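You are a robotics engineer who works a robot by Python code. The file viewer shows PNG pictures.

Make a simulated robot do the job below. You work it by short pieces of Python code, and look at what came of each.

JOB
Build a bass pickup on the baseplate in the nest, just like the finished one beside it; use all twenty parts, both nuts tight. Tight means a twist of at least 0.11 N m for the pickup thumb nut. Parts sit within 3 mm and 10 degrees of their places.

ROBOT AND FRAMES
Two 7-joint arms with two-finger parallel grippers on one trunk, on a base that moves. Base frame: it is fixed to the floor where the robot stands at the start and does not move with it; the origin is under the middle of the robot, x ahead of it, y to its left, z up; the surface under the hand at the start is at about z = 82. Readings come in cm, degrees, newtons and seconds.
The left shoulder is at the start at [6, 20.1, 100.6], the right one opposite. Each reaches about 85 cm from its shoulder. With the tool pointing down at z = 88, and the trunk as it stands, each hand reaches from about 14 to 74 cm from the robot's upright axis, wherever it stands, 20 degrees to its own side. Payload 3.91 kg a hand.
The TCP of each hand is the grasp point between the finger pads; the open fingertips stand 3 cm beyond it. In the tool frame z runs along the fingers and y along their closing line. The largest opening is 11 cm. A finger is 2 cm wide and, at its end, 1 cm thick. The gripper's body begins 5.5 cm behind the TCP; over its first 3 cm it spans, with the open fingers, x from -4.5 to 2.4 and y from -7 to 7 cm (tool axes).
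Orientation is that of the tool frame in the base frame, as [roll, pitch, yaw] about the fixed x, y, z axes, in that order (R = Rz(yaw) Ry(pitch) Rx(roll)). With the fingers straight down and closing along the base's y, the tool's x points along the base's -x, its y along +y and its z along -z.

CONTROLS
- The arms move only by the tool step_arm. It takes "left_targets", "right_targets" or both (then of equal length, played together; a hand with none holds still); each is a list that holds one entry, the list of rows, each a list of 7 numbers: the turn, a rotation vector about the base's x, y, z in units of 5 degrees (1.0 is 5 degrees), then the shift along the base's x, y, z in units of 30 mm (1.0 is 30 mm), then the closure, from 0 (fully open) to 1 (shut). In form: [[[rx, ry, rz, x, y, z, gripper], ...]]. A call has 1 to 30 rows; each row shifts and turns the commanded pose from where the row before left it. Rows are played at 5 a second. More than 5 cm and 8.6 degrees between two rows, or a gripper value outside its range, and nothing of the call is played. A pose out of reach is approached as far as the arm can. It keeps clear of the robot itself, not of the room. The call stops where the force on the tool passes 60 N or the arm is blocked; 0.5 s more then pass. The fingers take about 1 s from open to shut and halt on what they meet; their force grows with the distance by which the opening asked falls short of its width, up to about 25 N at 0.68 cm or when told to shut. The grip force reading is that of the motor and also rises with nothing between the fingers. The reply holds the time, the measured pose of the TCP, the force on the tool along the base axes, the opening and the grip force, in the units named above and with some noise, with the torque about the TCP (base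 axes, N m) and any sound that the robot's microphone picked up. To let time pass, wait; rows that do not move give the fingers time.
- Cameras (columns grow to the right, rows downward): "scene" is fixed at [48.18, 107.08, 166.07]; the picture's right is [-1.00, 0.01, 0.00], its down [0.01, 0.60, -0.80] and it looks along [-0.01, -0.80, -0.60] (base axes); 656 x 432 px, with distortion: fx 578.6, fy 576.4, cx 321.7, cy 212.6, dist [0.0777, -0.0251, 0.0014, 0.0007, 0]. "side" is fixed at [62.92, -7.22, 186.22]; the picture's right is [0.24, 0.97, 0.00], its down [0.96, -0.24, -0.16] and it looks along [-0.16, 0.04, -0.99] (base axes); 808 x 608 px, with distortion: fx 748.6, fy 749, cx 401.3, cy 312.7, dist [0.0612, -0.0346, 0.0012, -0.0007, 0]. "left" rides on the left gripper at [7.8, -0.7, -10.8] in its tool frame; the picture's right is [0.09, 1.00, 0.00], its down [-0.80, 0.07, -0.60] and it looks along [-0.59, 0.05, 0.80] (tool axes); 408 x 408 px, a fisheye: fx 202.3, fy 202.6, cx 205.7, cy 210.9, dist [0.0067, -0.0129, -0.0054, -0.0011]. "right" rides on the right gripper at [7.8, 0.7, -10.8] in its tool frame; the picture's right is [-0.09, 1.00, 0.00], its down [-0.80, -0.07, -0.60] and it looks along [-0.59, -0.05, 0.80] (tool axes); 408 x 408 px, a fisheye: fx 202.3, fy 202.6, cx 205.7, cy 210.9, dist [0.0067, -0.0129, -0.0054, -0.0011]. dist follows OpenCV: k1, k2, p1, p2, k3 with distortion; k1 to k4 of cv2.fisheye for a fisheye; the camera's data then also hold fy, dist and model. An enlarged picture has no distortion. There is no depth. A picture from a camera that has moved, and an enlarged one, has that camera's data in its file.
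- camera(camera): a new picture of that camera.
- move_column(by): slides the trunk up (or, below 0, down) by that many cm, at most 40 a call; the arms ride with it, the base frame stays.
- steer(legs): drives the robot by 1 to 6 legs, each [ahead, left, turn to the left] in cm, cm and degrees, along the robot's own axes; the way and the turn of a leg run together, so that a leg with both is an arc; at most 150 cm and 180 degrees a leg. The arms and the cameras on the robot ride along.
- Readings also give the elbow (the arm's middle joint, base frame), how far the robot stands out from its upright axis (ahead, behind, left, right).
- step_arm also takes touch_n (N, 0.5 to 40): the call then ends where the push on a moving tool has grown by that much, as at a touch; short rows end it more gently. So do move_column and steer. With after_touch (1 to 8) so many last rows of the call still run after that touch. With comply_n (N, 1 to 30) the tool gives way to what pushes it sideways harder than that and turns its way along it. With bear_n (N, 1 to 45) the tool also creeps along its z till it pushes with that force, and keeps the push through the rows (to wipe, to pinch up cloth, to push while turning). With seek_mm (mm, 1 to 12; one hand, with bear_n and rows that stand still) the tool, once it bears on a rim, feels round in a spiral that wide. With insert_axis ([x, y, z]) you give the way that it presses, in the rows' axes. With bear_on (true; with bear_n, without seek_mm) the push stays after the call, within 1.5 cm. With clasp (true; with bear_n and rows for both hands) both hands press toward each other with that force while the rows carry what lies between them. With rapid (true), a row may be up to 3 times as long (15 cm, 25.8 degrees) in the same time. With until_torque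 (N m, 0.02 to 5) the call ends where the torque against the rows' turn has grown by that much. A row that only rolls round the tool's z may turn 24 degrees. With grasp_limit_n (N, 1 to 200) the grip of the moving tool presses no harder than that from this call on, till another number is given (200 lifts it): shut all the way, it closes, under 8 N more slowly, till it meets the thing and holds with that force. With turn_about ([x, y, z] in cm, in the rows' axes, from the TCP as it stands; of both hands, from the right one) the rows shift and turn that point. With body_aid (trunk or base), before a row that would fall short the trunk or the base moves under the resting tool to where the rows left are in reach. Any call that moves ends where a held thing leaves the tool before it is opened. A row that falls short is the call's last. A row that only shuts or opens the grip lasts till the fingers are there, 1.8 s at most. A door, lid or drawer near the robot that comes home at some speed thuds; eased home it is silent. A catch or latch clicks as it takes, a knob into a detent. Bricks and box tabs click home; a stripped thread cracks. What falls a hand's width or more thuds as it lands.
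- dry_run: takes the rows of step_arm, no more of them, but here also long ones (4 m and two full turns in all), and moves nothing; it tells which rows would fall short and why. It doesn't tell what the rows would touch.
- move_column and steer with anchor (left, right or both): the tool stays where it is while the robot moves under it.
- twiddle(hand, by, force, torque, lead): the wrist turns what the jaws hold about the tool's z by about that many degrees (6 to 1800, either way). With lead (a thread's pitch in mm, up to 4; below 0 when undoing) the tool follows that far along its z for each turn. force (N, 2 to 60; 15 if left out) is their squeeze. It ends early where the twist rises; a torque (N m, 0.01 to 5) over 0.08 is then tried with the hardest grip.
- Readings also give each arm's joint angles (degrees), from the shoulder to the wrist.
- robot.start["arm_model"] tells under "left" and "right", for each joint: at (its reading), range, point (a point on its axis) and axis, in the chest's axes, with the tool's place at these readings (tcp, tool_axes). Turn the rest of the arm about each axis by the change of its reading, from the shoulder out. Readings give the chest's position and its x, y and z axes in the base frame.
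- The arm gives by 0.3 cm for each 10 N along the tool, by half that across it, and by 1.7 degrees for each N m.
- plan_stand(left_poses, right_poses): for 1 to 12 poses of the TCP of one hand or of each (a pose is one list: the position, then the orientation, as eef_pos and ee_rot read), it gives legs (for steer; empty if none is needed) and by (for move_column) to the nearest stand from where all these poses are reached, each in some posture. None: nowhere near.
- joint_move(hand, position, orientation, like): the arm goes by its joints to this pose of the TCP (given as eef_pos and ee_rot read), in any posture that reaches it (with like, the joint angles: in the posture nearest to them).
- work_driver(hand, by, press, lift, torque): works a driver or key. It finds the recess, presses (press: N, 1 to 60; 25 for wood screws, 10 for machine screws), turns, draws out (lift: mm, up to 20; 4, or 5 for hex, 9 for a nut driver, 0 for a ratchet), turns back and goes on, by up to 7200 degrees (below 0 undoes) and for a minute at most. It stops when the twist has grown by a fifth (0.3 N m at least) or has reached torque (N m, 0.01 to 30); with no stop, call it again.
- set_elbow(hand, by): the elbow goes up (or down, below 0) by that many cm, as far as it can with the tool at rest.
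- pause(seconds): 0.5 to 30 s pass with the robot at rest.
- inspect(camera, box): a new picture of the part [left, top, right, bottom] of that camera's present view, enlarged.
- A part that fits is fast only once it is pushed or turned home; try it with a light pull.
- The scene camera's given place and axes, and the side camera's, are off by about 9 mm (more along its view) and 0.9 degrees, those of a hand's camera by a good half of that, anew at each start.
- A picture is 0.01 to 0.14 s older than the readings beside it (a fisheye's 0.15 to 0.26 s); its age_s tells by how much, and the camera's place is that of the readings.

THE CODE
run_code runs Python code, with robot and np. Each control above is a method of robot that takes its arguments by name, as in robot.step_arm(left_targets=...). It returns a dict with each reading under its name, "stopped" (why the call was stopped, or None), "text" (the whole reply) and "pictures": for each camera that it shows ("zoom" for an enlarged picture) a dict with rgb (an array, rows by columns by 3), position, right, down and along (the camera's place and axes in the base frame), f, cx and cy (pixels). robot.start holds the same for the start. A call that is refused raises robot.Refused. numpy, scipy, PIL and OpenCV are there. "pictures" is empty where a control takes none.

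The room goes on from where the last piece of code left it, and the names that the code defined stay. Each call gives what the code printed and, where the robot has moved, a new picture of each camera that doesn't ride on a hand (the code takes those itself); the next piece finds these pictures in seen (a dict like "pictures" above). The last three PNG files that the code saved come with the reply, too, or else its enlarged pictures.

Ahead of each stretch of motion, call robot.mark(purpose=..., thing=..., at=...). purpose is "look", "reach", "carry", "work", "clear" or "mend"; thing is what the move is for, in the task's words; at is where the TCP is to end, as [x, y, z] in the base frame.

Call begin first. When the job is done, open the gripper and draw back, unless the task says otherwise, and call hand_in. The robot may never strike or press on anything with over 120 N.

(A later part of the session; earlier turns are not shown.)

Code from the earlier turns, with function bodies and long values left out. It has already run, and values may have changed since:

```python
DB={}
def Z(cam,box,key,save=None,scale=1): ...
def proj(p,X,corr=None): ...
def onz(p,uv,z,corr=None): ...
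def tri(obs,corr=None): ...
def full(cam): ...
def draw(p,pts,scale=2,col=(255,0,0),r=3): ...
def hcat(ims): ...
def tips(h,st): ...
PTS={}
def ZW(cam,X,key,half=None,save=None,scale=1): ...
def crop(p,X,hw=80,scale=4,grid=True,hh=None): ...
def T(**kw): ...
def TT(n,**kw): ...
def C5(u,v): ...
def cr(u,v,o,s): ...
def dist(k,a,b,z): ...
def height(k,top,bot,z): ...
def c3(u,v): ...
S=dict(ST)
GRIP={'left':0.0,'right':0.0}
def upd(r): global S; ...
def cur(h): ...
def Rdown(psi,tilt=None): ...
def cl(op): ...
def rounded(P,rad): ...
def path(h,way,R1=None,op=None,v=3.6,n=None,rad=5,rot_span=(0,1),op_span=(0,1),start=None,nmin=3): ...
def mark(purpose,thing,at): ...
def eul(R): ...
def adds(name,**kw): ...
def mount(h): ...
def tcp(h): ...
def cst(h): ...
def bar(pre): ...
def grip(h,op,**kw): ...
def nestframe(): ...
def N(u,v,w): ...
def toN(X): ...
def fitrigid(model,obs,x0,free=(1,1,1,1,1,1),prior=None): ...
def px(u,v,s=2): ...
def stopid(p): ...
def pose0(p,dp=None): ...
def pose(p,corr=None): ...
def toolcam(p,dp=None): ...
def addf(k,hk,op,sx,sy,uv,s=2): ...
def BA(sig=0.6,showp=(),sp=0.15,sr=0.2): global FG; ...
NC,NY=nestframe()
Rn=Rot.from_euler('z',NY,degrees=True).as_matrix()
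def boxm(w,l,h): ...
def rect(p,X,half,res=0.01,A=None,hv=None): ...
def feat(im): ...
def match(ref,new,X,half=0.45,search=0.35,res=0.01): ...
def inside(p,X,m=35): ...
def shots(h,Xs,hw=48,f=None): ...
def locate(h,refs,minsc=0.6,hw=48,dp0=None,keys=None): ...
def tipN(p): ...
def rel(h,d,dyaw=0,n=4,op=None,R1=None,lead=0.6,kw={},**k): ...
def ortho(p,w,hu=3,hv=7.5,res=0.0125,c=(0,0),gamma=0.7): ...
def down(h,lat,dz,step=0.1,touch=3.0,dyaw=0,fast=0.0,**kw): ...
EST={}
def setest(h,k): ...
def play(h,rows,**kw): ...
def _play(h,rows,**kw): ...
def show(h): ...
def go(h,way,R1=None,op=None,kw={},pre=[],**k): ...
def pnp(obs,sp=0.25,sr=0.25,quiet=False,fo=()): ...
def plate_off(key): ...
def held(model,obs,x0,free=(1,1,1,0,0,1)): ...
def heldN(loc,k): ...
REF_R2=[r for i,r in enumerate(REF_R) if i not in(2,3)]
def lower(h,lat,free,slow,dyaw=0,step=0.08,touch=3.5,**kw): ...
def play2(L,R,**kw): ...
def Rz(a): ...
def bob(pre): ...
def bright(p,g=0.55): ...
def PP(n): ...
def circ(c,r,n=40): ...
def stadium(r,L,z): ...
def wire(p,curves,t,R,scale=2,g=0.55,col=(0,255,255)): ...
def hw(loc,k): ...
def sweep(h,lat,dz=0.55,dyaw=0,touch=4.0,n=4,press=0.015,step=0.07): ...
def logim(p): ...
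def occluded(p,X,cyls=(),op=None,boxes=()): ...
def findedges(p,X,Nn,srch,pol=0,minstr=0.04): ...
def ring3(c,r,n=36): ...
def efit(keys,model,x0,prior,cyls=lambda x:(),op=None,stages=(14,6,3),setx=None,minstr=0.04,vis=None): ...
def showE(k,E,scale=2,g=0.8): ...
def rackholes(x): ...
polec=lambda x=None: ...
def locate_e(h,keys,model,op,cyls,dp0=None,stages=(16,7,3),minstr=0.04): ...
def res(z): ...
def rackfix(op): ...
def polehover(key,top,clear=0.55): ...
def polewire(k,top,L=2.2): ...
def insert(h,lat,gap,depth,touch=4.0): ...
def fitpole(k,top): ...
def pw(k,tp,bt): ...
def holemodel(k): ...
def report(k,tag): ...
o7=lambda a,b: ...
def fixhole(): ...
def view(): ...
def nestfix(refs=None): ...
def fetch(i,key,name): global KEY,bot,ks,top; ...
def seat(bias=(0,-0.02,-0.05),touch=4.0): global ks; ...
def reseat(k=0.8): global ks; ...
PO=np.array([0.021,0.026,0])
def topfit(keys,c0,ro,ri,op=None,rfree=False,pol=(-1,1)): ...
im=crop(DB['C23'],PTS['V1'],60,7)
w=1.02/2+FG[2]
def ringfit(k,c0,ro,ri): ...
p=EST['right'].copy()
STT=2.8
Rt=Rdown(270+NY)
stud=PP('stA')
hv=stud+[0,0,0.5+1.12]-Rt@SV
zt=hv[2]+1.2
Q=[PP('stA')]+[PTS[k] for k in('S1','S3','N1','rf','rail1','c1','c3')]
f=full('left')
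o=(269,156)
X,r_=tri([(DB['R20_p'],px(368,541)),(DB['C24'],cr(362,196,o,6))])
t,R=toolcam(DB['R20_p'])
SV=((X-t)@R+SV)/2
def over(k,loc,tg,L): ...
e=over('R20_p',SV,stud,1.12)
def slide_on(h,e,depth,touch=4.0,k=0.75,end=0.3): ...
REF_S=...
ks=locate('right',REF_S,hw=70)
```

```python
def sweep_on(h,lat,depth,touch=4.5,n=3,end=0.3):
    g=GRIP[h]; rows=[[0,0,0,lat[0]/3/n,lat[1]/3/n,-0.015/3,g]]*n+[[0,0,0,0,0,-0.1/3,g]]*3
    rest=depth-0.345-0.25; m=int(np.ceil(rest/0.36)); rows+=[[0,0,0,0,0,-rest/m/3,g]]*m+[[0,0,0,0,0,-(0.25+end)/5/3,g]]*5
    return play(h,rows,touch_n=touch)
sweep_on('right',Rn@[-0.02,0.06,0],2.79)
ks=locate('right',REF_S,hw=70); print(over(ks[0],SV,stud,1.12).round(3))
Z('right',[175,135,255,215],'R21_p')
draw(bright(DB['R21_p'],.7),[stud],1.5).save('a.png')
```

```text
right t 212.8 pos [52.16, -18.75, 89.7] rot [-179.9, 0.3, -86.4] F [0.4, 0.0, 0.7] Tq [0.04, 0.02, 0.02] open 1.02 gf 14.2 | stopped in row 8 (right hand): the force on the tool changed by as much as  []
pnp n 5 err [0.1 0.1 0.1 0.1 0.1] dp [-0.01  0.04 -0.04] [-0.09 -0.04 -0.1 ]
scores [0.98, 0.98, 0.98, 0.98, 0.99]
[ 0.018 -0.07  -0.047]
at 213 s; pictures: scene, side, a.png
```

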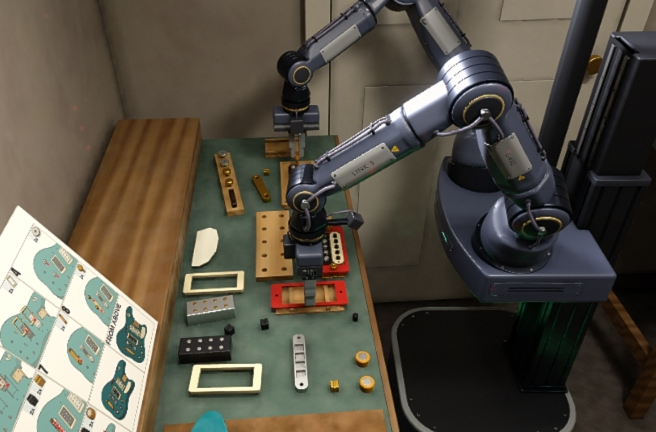

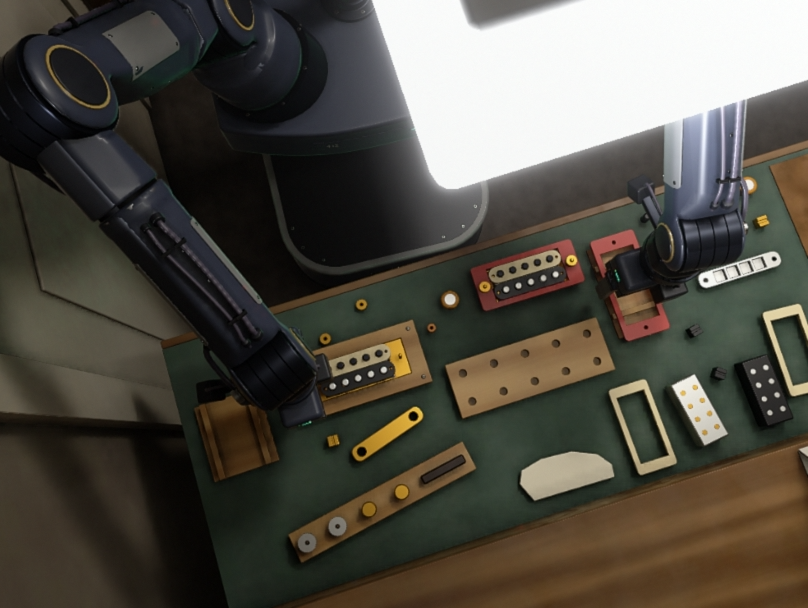

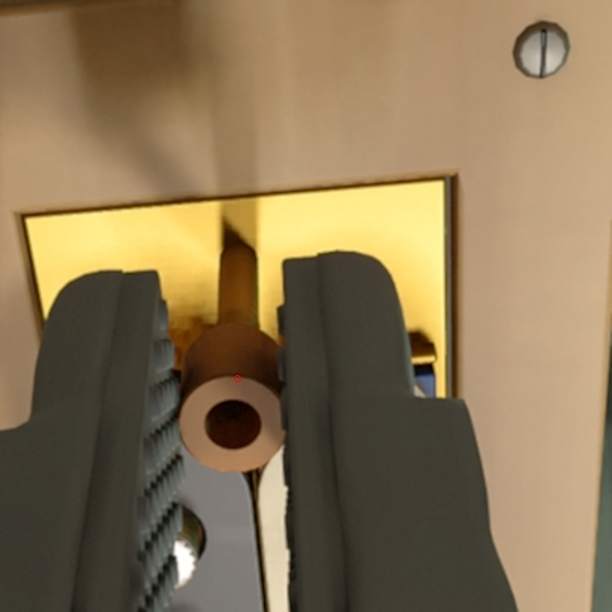

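```python
import inspect as _i
ks=locate('right',REF_S)
print(over(ks[0],SV,stud,1.12), tipN(DB[ks[0]]))
ZW('scene',stud+[0,0,0.3],'sc1')
k=ZW('right',stud,'r1')
a=crop(DB['r1'],stud+[0,0,0.3],130,3); b=crop(DB['sc1'],stud+[0,0,0.3],65,6)
hcat([a,b]).save('a.png')
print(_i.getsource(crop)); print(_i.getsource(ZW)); print(REF_S)
```

```text
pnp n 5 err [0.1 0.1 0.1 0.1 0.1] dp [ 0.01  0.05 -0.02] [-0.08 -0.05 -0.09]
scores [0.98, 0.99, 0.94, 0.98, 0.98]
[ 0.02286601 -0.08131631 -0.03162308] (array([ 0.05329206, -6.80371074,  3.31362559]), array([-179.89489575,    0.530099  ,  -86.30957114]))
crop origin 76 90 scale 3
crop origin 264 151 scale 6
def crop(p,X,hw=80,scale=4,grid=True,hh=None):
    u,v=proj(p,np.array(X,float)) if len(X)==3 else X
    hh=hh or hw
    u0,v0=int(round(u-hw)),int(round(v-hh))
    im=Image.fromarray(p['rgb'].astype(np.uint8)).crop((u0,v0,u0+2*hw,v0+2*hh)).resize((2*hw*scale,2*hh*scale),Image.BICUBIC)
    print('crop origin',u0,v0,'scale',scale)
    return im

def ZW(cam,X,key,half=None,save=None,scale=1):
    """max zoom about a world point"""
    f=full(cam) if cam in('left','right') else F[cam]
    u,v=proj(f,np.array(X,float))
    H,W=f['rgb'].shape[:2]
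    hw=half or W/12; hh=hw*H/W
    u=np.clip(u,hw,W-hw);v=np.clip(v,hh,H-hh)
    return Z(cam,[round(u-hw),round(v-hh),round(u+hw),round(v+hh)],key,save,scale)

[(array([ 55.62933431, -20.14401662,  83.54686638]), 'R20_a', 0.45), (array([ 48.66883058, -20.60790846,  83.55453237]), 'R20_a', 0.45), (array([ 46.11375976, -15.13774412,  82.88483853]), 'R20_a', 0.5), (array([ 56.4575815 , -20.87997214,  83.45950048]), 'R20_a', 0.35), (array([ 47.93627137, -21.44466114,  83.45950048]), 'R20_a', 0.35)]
at 213 s; pictures: a.png
```

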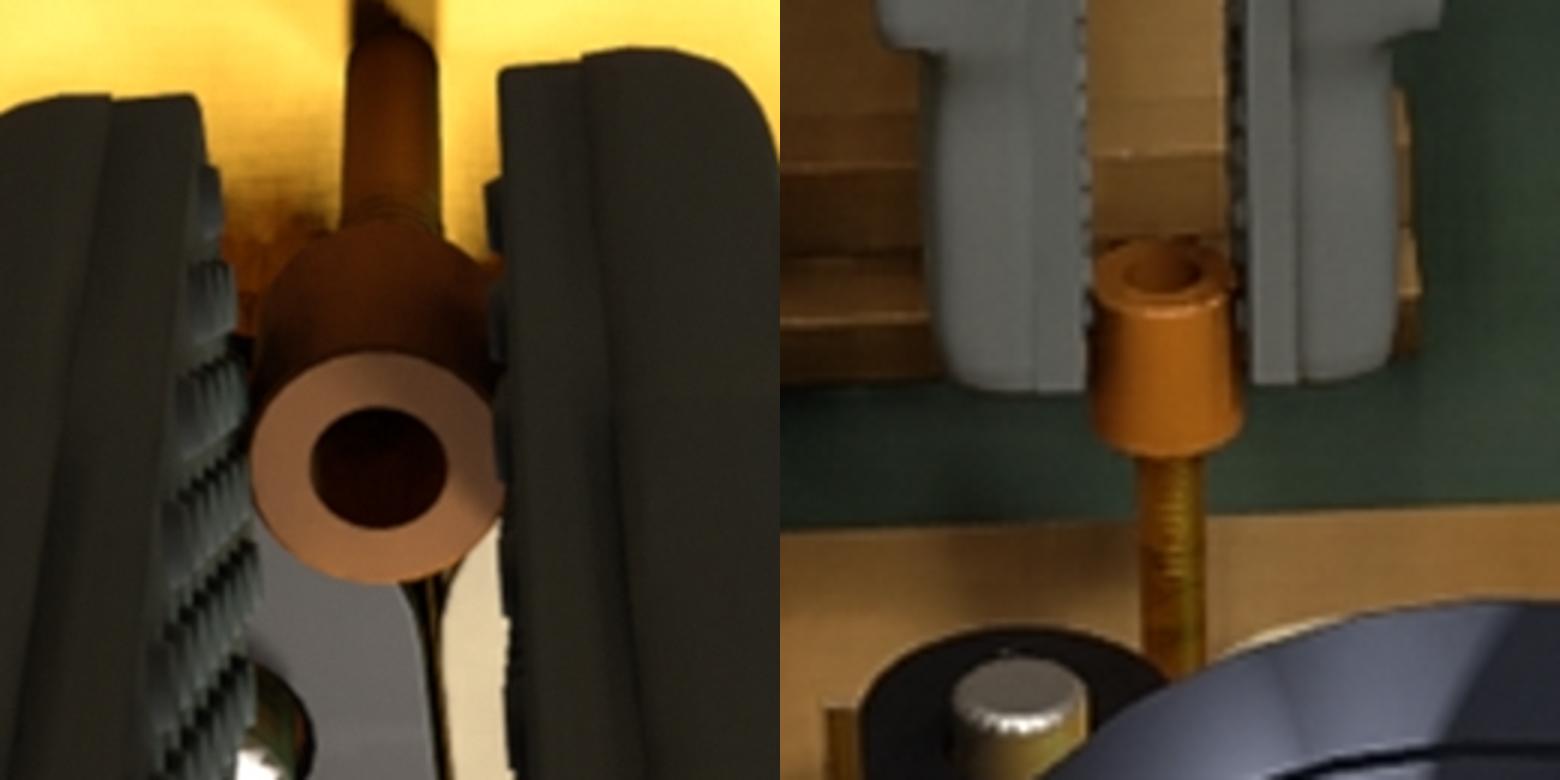

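```python
setest('right',ks[0])
mark('carry','sleeve',EST['right']+[0,0,-2.75])
r=sweep_on('right',Rn@[-0.02,0.085,0],2.79)
print(r['stopped'],r['right_eef_pos'],r['right_contact_force'])
ks=locate('right',REF_S)
print(over(ks[0],SV,stud,1.12), tipN(DB[ks[0]]))
```

```text
right t 216.8 pos [52.08, -18.55, 86.82] rot [-179.9, 0.3, -86.3] F [-0.4, -0.4, 0.8] Tq [-0.02, -0.01, -0.02] open 1.02 gf 14.0 | stopped in row 18 (right hand): the force on the tool changed by as much as []
stopped in row 18 (right hand): the force on the tool changed by as much as was asked; the commanded pose now lies on the row's line, as far along as the tool got [52.08, -18.55, 86.82] [-0.4, -0.4, 0.8]
pnp n 5 err [0.4 0.4 0.2 0.3 0.2] dp [-0.1   0.01 -0.01] [-0.14 -0.03 -0.06]
scores [0.95, 0.97, 0.92, 0.95, 0.97]
[-0.01931409  0.05405452 -2.81175102] (array([ 0.01083032, -6.66793458,  0.53384099]), array([-179.89216773,    0.48776142,  -86.34116242]))
at 217 s; pictures: scene, side, 627_zoom.png, 628_zoom.png, 629_zoom.png
```

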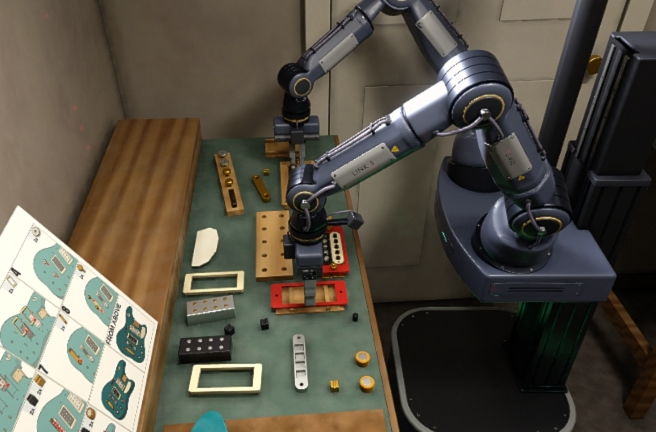

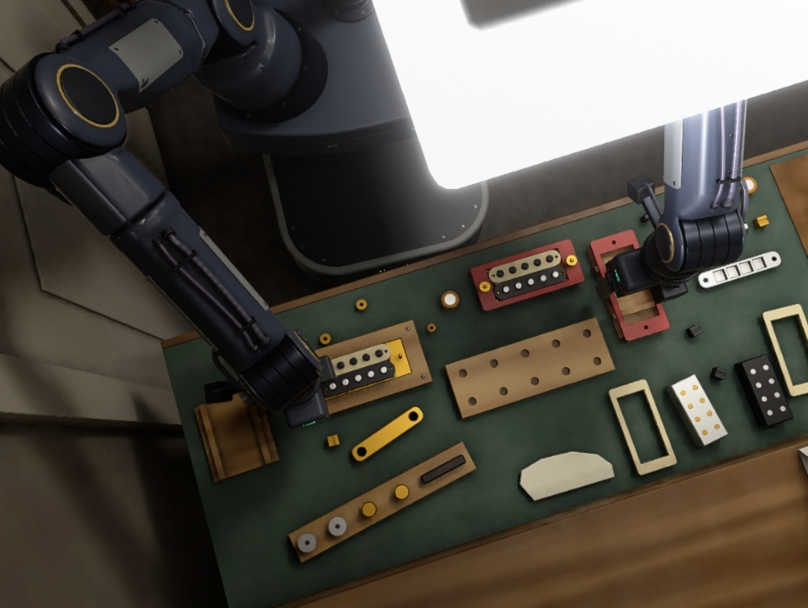

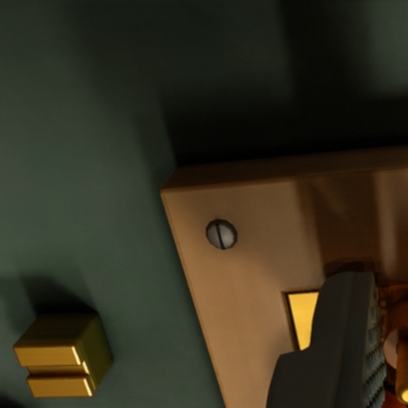

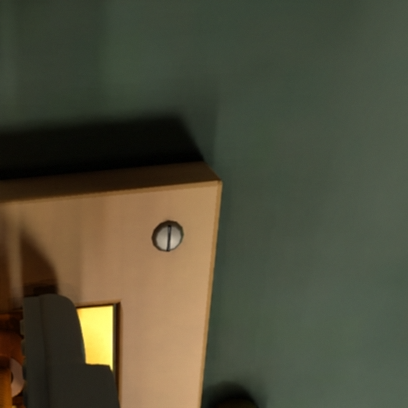

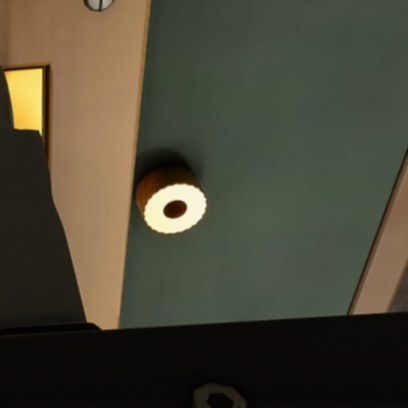

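```python
for k,v in PTS.items(): print(k,np.round(v,2),toN(v).round(2))
print([(toN(a).round(2),b,c) for a,b,c in REF_R2])
ZW('side',PTS['V2'],'sV2')
print(plate_off.__doc__)
crop(DB['sV2'],PTS['V2'],300,2,hh=250).save('a.png')
```

```text
BB1 [46.32 33.71 83.55] [-2.23 45.87  0.09]
BB2 [43.33 42.41 83.53] [-4.65 54.75  0.07]
CB1 [65.59  5.7  83.54] [15.14 16.65  0.09]
CB2 [63.11 14.58 83.54] [13.25 25.68  0.08]
H1 [42.68 27.11 83.93] [-6.31 39.52  0.47]
H2 [55.19 27.9  83.92] [ 6.23 39.49  0.46]
K1 [45.    2.96 83.63] [-5.59 15.28  0.17]
K2 [39.48 42.49 83.63] [-8.48 55.09  0.17]
K3 [39.14 47.65 83.63] [-8.48 60.26  0.17]
M0 [45.67 10.7  84.67] [-4.4  22.96  1.21]
M1 [45.58 12.49 84.67] [-4.38 24.75  1.21]
M2 [45.48 14.29 84.67] [-4.36 26.55  1.21]
M3 [45.36 16.08 84.66] [-4.36 28.34  1.2 ]
M4 [45.25 17.87 84.66] [-4.35 30.14  1.2 ]
N1 [ 46.11 -15.14  82.88] [-5.67 -2.86 -0.57]
N2 [42.62 -9.15 82.87] [-8.76  3.35 -0.59]
P0 [55.34  2.1  85.06] [ 4.67 13.73  1.6 ]
P1 [55.03  6.61 85.06] [ 4.66 18.25  1.6 ]
P2 [54.75 11.09 85.07] [ 4.68 22.75  1.61]
P3 [54.46 15.55 85.07] [ 4.68 27.22  1.61]
P4 [54.17 20.05 85.08] [ 4.69 31.72  1.62]
P5 [59.29  2.43 85.07] [ 8.64 13.8   1.61]
P6 [59.02  6.89 85.07] [ 8.67 18.27  1.61]
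P7 [58.72 11.35 85.08] [ 8.66 22.74  1.62]
P8 [58.46 15.83 85.07] [ 8.7  27.23  1.61]
P9 [58.16 20.29 85.07] [ 8.69 31.7   1.61]
S1 [ 48.67 -20.61  83.55] [-3.48 -8.48  0.1 ]
S2 [47.55 -3.68 83.56] [-3.48  8.48  0.1 ]
S3 [ 55.63 -20.14  83.55] [ 3.49 -8.48  0.09]
S4 [54.51 -3.24 83.56] [3.49 8.46 0.1 ]
V1 [ 43.76 -31.75  83.28] [ -9.11 -19.28  -0.18]
V2 [48.21 -0.48 83.31] [-2.61 11.64 -0.15]
a1 [ 57.92 -36.56  84.63] [  4.69 -25.01   1.17]
a2 [ 58.44 -36.49  84.64] [  5.22 -24.98   1.18]
a3 [ 56.94 -27.15  83.19] [  4.33 -15.56  -0.27]
a4 [ 57.46 -27.08  83.28] [  4.86 -15.52  -0.18]
b1 [ 59.78 -34.39  83.99] [  6.69 -22.97   0.53]
b2 [ 60.31 -34.34  84.01] [  7.22 -22.96   0.55]
b3 [ 59.16 -24.87  83.98] [  6.71 -13.43   0.52]
b4 [ 59.68 -24.84  83.98] [  7.23 -13.43   0.52]
c1 [ 49.58 -19.11  83.46] [-2.48 -7.05  0.  ]
c2 [48.68 -5.04 83.46] [-2.45  7.05 -0.  ]
c3 [ 54.51 -18.79  83.45] [ 2.46 -7.06 -0.01]
c4 [53.58 -4.71 83.47] [2.47 7.05 0.01]
m1 [ 50.59 -34.56  84.  ] [ -2.49 -22.53   0.54]
m2 [ 51.77 -35.    83.99] [ -1.34 -23.05   0.53]
m3 [ 53.88 -25.62  83.98] [  1.39 -13.83   0.52]
m4 [ 55.07 -26.03  83.99] [  2.54 -14.31   0.53]
pn1 [ 50.7  -16.58  84.85] [-1.19 -4.59  1.39]
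pn2 [ 53.09 -16.43  84.85] [ 1.2  -4.61  1.39]
pn3 [50.08 -7.39 84.85] [-1.2   4.61  1.39]
pn4 [52.44 -7.24 84.84] [1.17 4.61 1.38]
rail3 [ 61.37 -32.84  83.51] [  8.38 -21.53   0.05]
stA [ 52.01 -18.18  86.23] [ 0.01 -6.28  2.77]
stB [51.15 -5.64 86.24] [-0.01  6.29  2.78]
rail1 [ 50.53 -27.36  83.36] [ -2.07 -15.35  -0.1 ]
TP [59.37 -5.86 83.53] [8.17 5.52 0.07]
rf [ 50.42 -25.66  82.62] [ -2.07 -13.64  -0.84]
railA [ 51.   -32.93  83.47] [-1.980e+00 -2.093e+01  1.000e-02]
[(array([ 3.49, -8.48,  0.09]), 'R3_c', 0.45), (array([-3.48, -8.48,  0.1 ]), 'R3_d', 0.45), (array([-5.67, -2.86, -0.57]), 'R3_a', 0.5), (array([-8.76,  3.35, -0.59]), 'R3_e', 0.5), (array([ 4.27, -9.27,  0.  ]), 'R3_c', 0.5), (array([-4.27, -9.27,  0.  ]), 'R3_d', 0.5)]
shift of the baseplate in its pocket, from the side camera against its first picture
crop origin 104 56 scale 2
at 217 s; pictures: a.png
```

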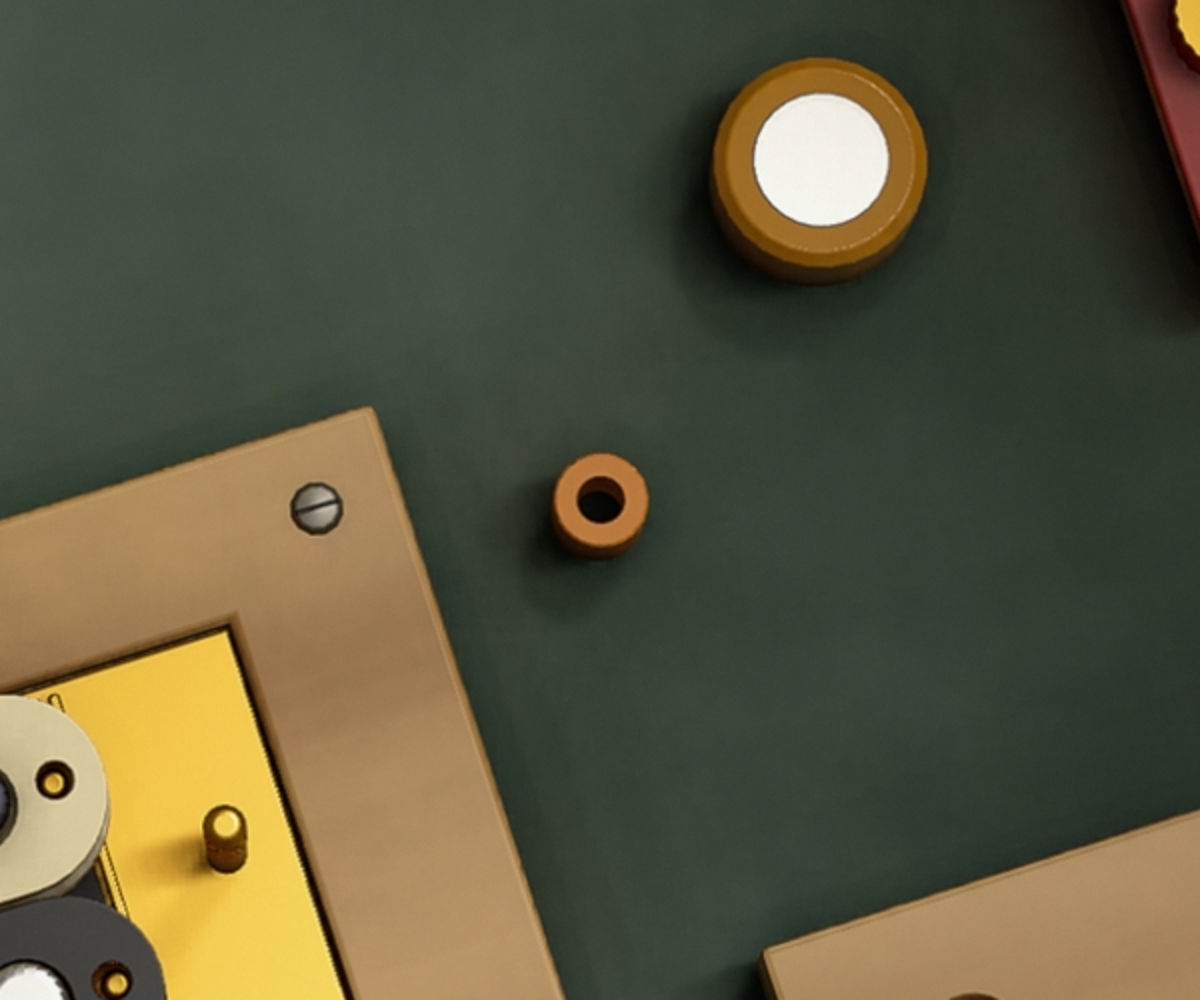

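```python
setest('right',ks[0]); e=toN(EST['right']); print(e)
tg=N(-2.61,11.64+0.3,-0.16-0.62+3)
mark('clear','sleeve',N(e[0],e[1],7.4))
grip('right',2.4)
mark('reach','sleeve',tg)
r=go('right',[N(e[0],e[1],8.2),N(-2.61,11.94,8.2),tg],rad=1.8)
k2=shots('right',[PTS['V2'],PTS['S2'],PTS['S4'],PTS['K1'],PTS['stB']])
f=full('right'); pose0(f)
print(k2)
ims=[draw(DB[k],[PTS[n] for n in('V2','S2','S4','K1','stB','c2','c4','P0')],scale=2) for k in k2]
hcat(ims[:2]).save('a.png')
if len(ims)>2: hcat(ims[2:]).save('b.png')
draw(f,[PTS[n] for n in('V2','S2','S4','K1','stB')],scale=2).save('c.png')
```

```text
[ 0.01083032 -6.66793458  3.53384099]
right t 217.6 pos [52.06, -18.74, 86.89] rot [-180.0, 0.3, -86.3] F [0.31, 0.07, 0.12] Tq [0.0, 0.01, 0.05] open 2.43 gf 0.0 |  []
right t 220.5 pos [48.4, -0.3, 85.8] rot [-180.0, 0.3, -86.3] F [1.2, 0.0, 0.6] Tq [0.0, -0.03, 0.03] open 2.43 gf 0.0 |  []
['r157', 'r158', 'r159', 'r160']
at 220 s; pictures: scene, side, a.png, b.png, c.png
```

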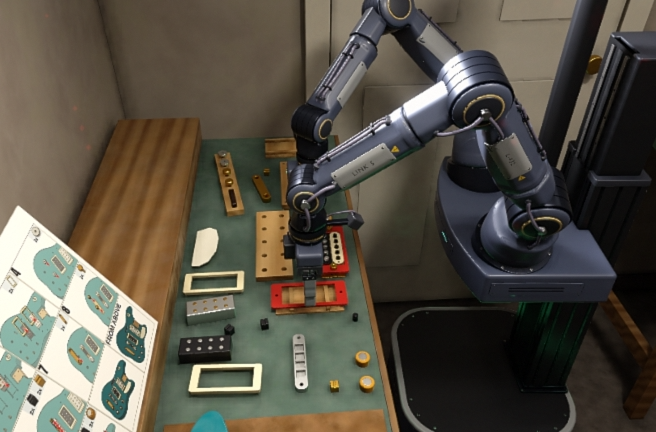

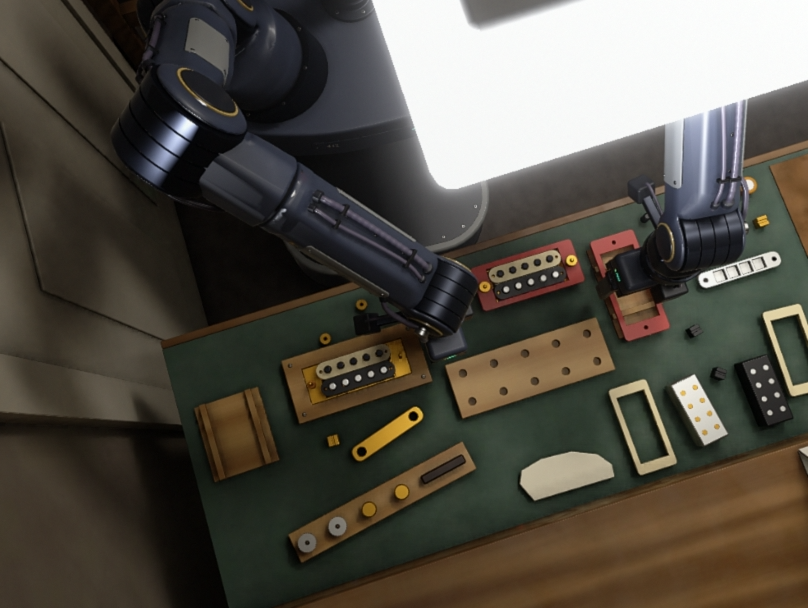

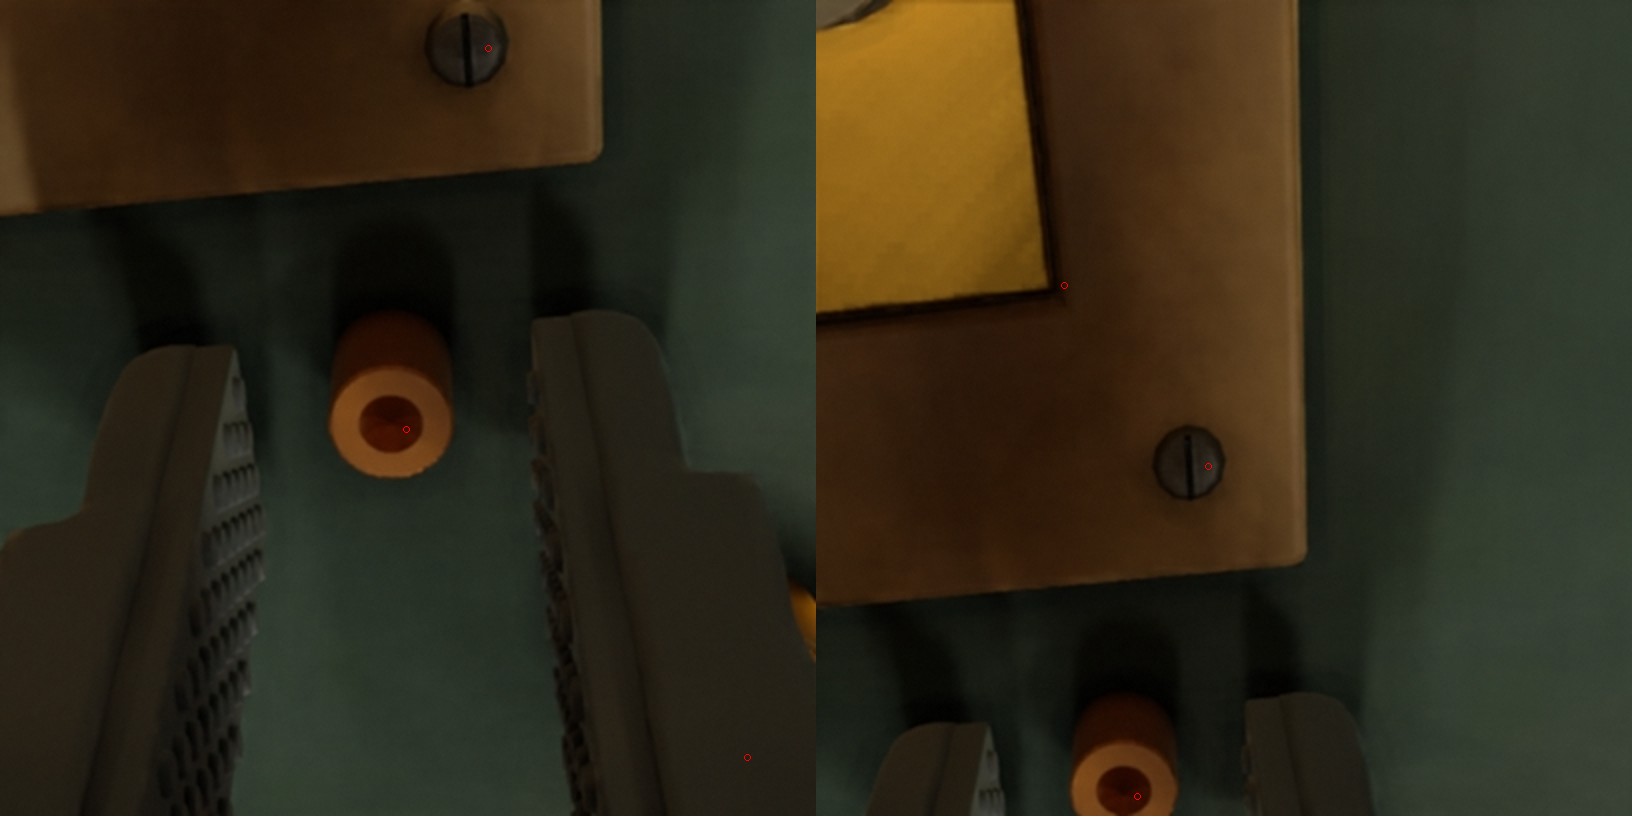

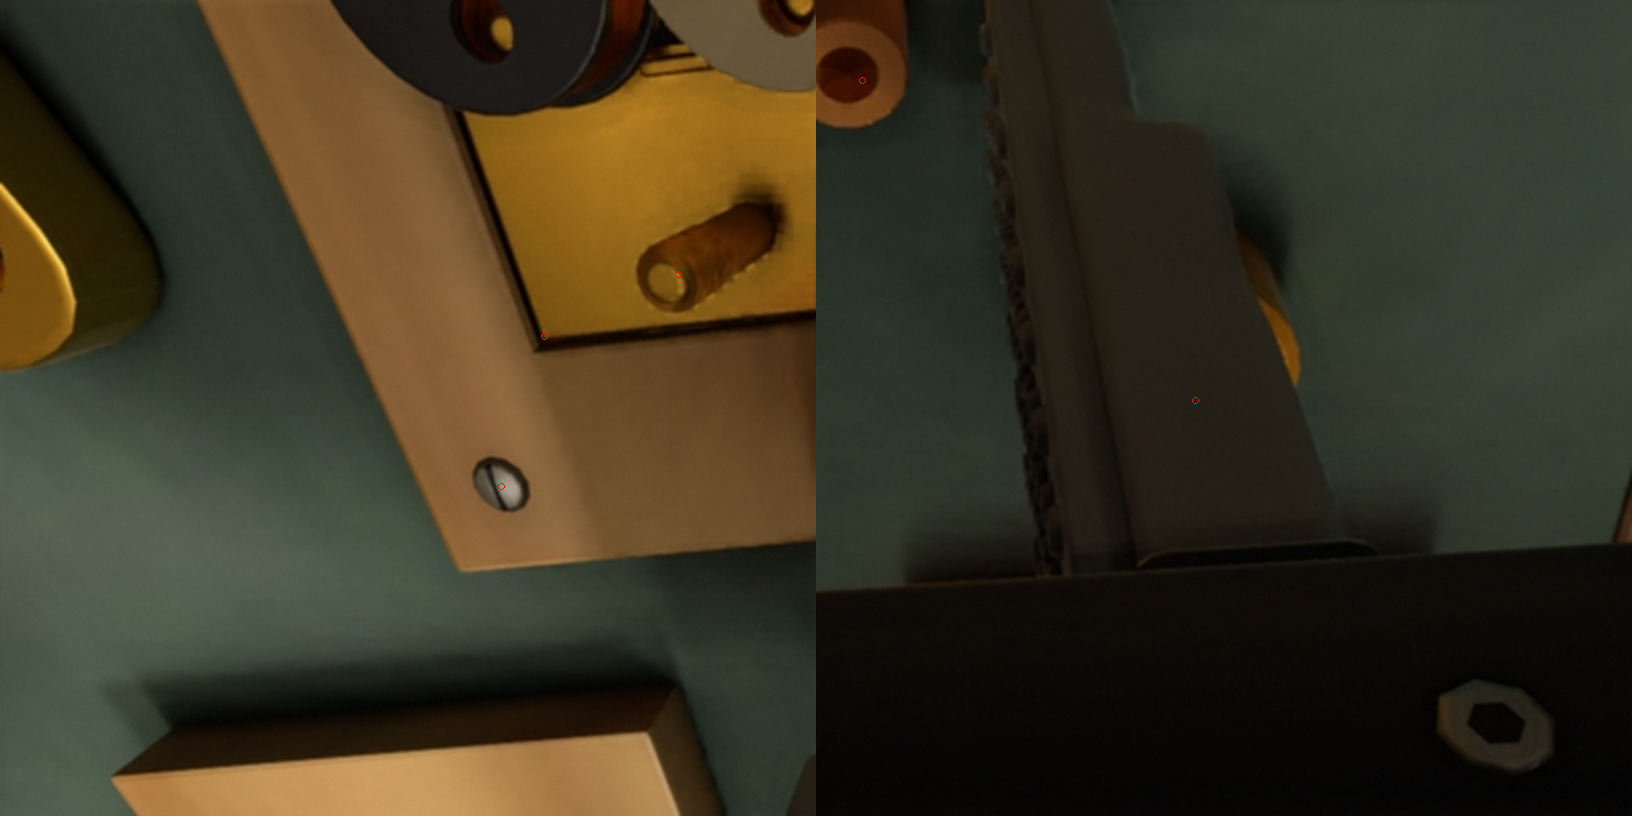

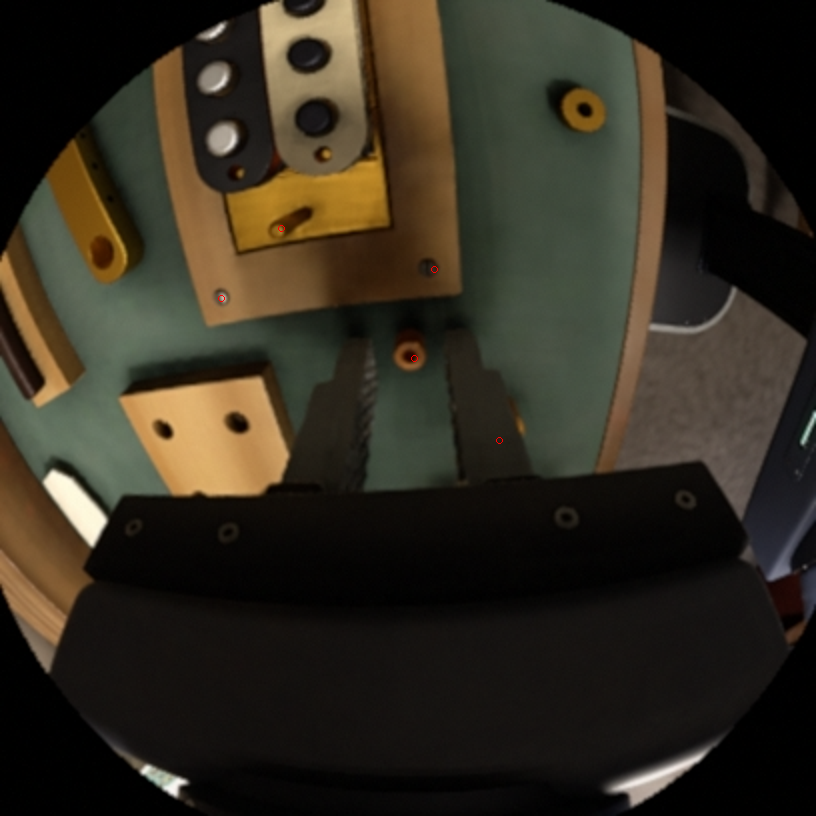

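```python
ZW('side',NC,'sideV'); print('plate',plate_off('sideV'),PO)
k3=shots('right',[PTS['N2']],f=f)
hcat([draw(DB[k3[0]],[PTS['N2']],scale=2)]).save('a.png')
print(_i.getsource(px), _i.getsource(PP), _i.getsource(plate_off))
crop(DB['sideV'],NC,400,2,hh=300).save('b.png')
```

```text
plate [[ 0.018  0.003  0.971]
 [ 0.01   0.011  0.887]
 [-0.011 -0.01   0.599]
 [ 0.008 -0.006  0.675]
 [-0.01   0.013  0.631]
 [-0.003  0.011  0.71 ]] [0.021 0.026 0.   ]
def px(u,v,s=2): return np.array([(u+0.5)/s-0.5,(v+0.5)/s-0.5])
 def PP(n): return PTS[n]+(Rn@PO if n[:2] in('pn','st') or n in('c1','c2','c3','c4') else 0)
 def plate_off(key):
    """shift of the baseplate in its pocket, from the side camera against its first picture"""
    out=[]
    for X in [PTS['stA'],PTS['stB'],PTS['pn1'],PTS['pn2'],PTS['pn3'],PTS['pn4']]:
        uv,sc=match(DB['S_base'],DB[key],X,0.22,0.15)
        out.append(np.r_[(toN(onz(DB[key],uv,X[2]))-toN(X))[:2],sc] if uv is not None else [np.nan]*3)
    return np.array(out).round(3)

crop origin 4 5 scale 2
at 220 s; pictures: a.png, b.png
```

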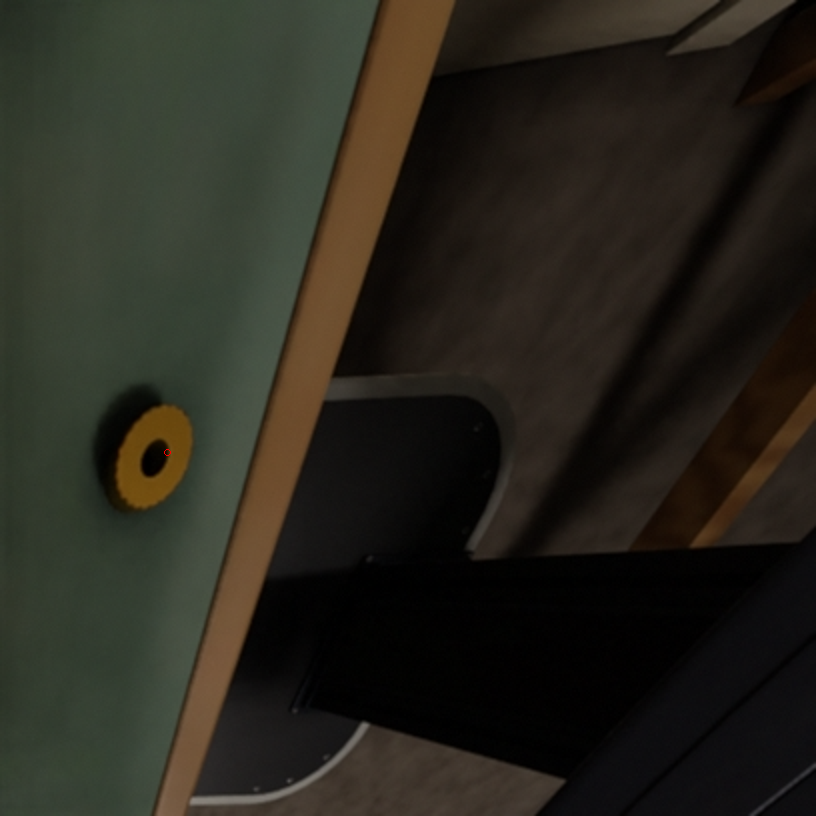

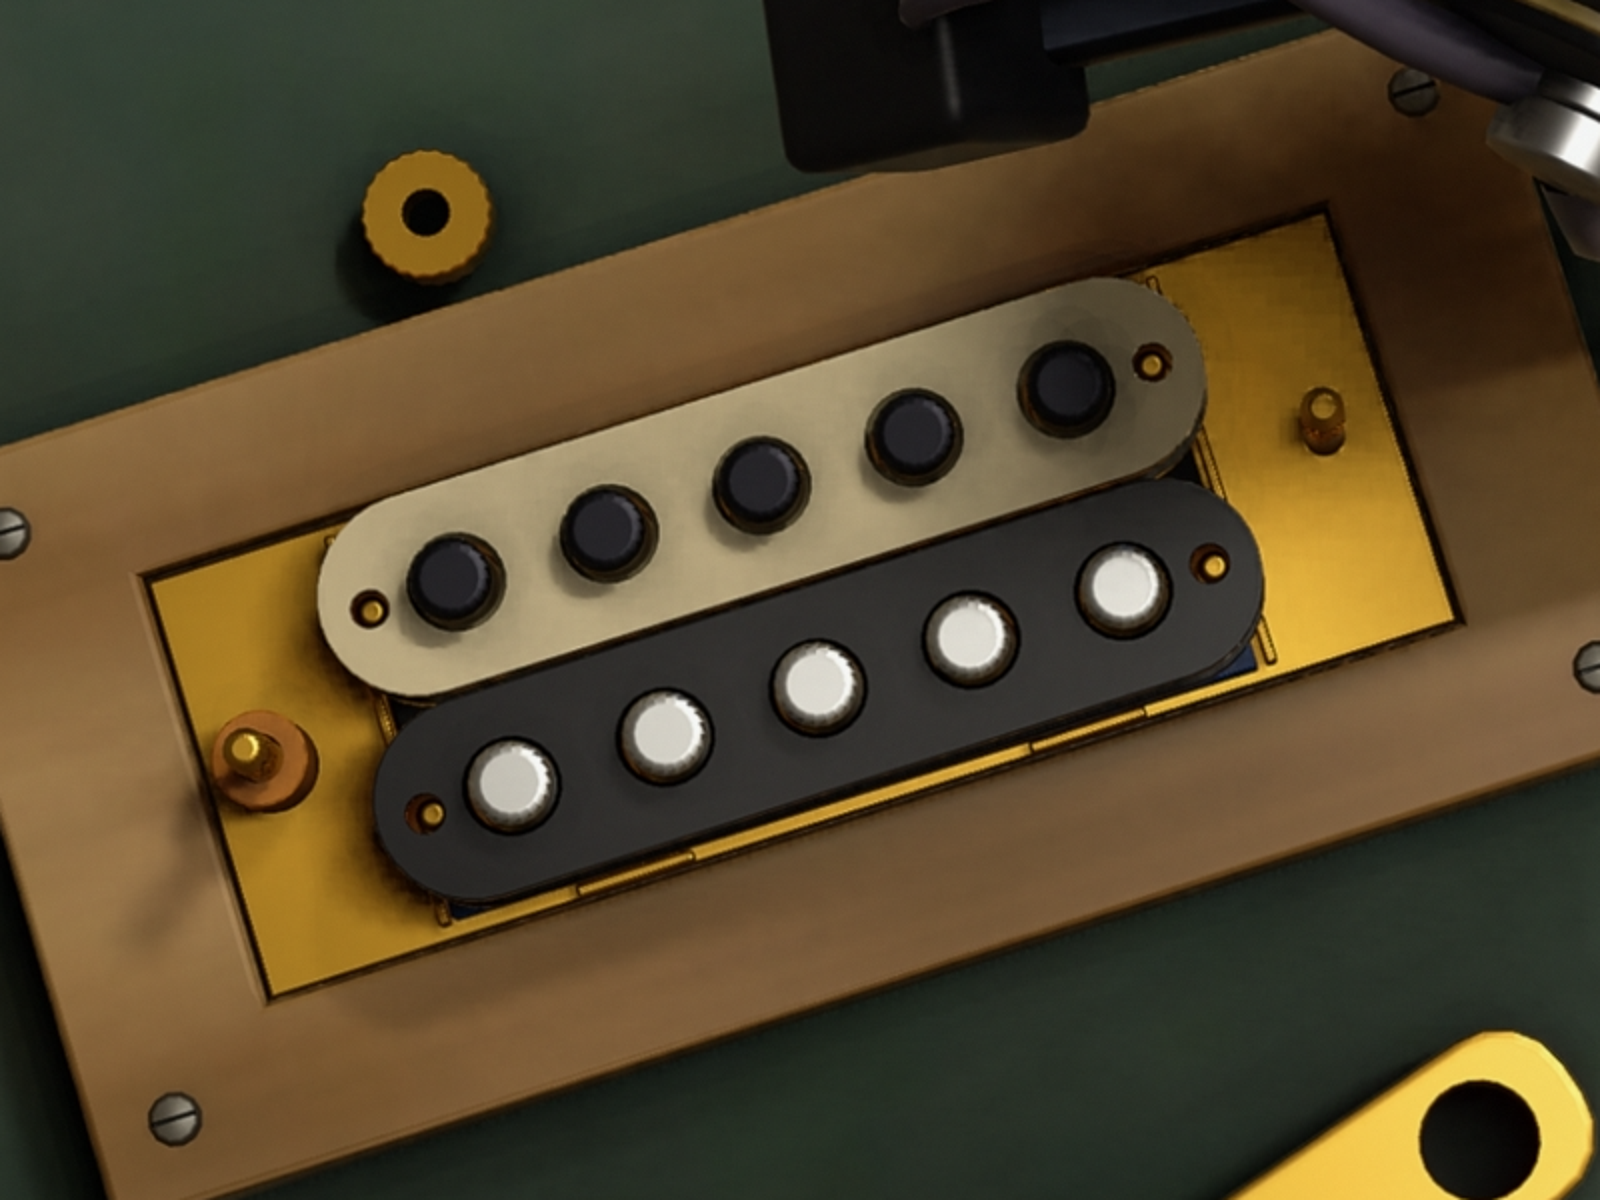

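```python
PO=np.array([0.008,0.006,0])
obs=[(PTS['V2'],'r157',px(391,423)),(PTS['S2'],'r157',px(466,46)),(PTS['S2'],'r158',px(373,463)),(PTS['S4'],'r159',px(501,485)),(PP('stB'),'r159',px(664,279)),(PTS['N2'],k3[0],px(154,457))]
pnp(obs)
t,R=toolcam(DB['r157']); print(tipN(DB['r157']))
X=onz(DB['r157'],px(391,423),83.29); print('sleeve in tool',(X-t)@R, toN(X))
print(toN(onz(DB['r159'],px(664,279),N(0,0,2.78)[2])))
```

```text
pnp n 6 err [0.3 0.  0.7 0.5 0.8 0.5] dp [-0.04 -0.37 -0.26] [-0.26 -0.03  0.22]
(array([-2.60145639, 11.96077658, -0.55532274]), array([-179.61074676,    0.38310477,  -86.54560551]))
sleeve in tool [0.3094029  0.00556978 2.61205349] [-2.61149615 11.6488406  -0.16950048]
[5.76724573e-03 6.29512930e+00 2.78000000e+00]
at 220 s; pictures: none, as the robot has not moved
```

```python
setest('right','r157')
mark('reach','sleeve',EST['right']+[0,0,-0.25])
r=play('right',[[0,0,0,0,0,-0.25/3,cl(2.0)],[0,0,0,0,0,0,1.0]],grasp_limit_n=15)
k2=shots('right',[PTS['V2'],PTS['S4'],PTS['N2']])
ims=[draw(DB[k],[PTS[n] for n in('V2','S2','S4','N2')],scale=2) for k in k2]
hcat(ims[:2]).save('a.png'); ims[2].save('b.png'); print(k2)
```

```text
right t 222.4 pos [48.39, -0.17, 85.29] rot [-179.8, 0.1, -86.3] F [0.6, -1.0, -0.2] Tq [0.01, -0.01, -0.01] open 0.98 gf 13.4 |  []
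['r162', 'r163', 'r164']
at 222 s; pictures: scene, side, a.png, b.png
```

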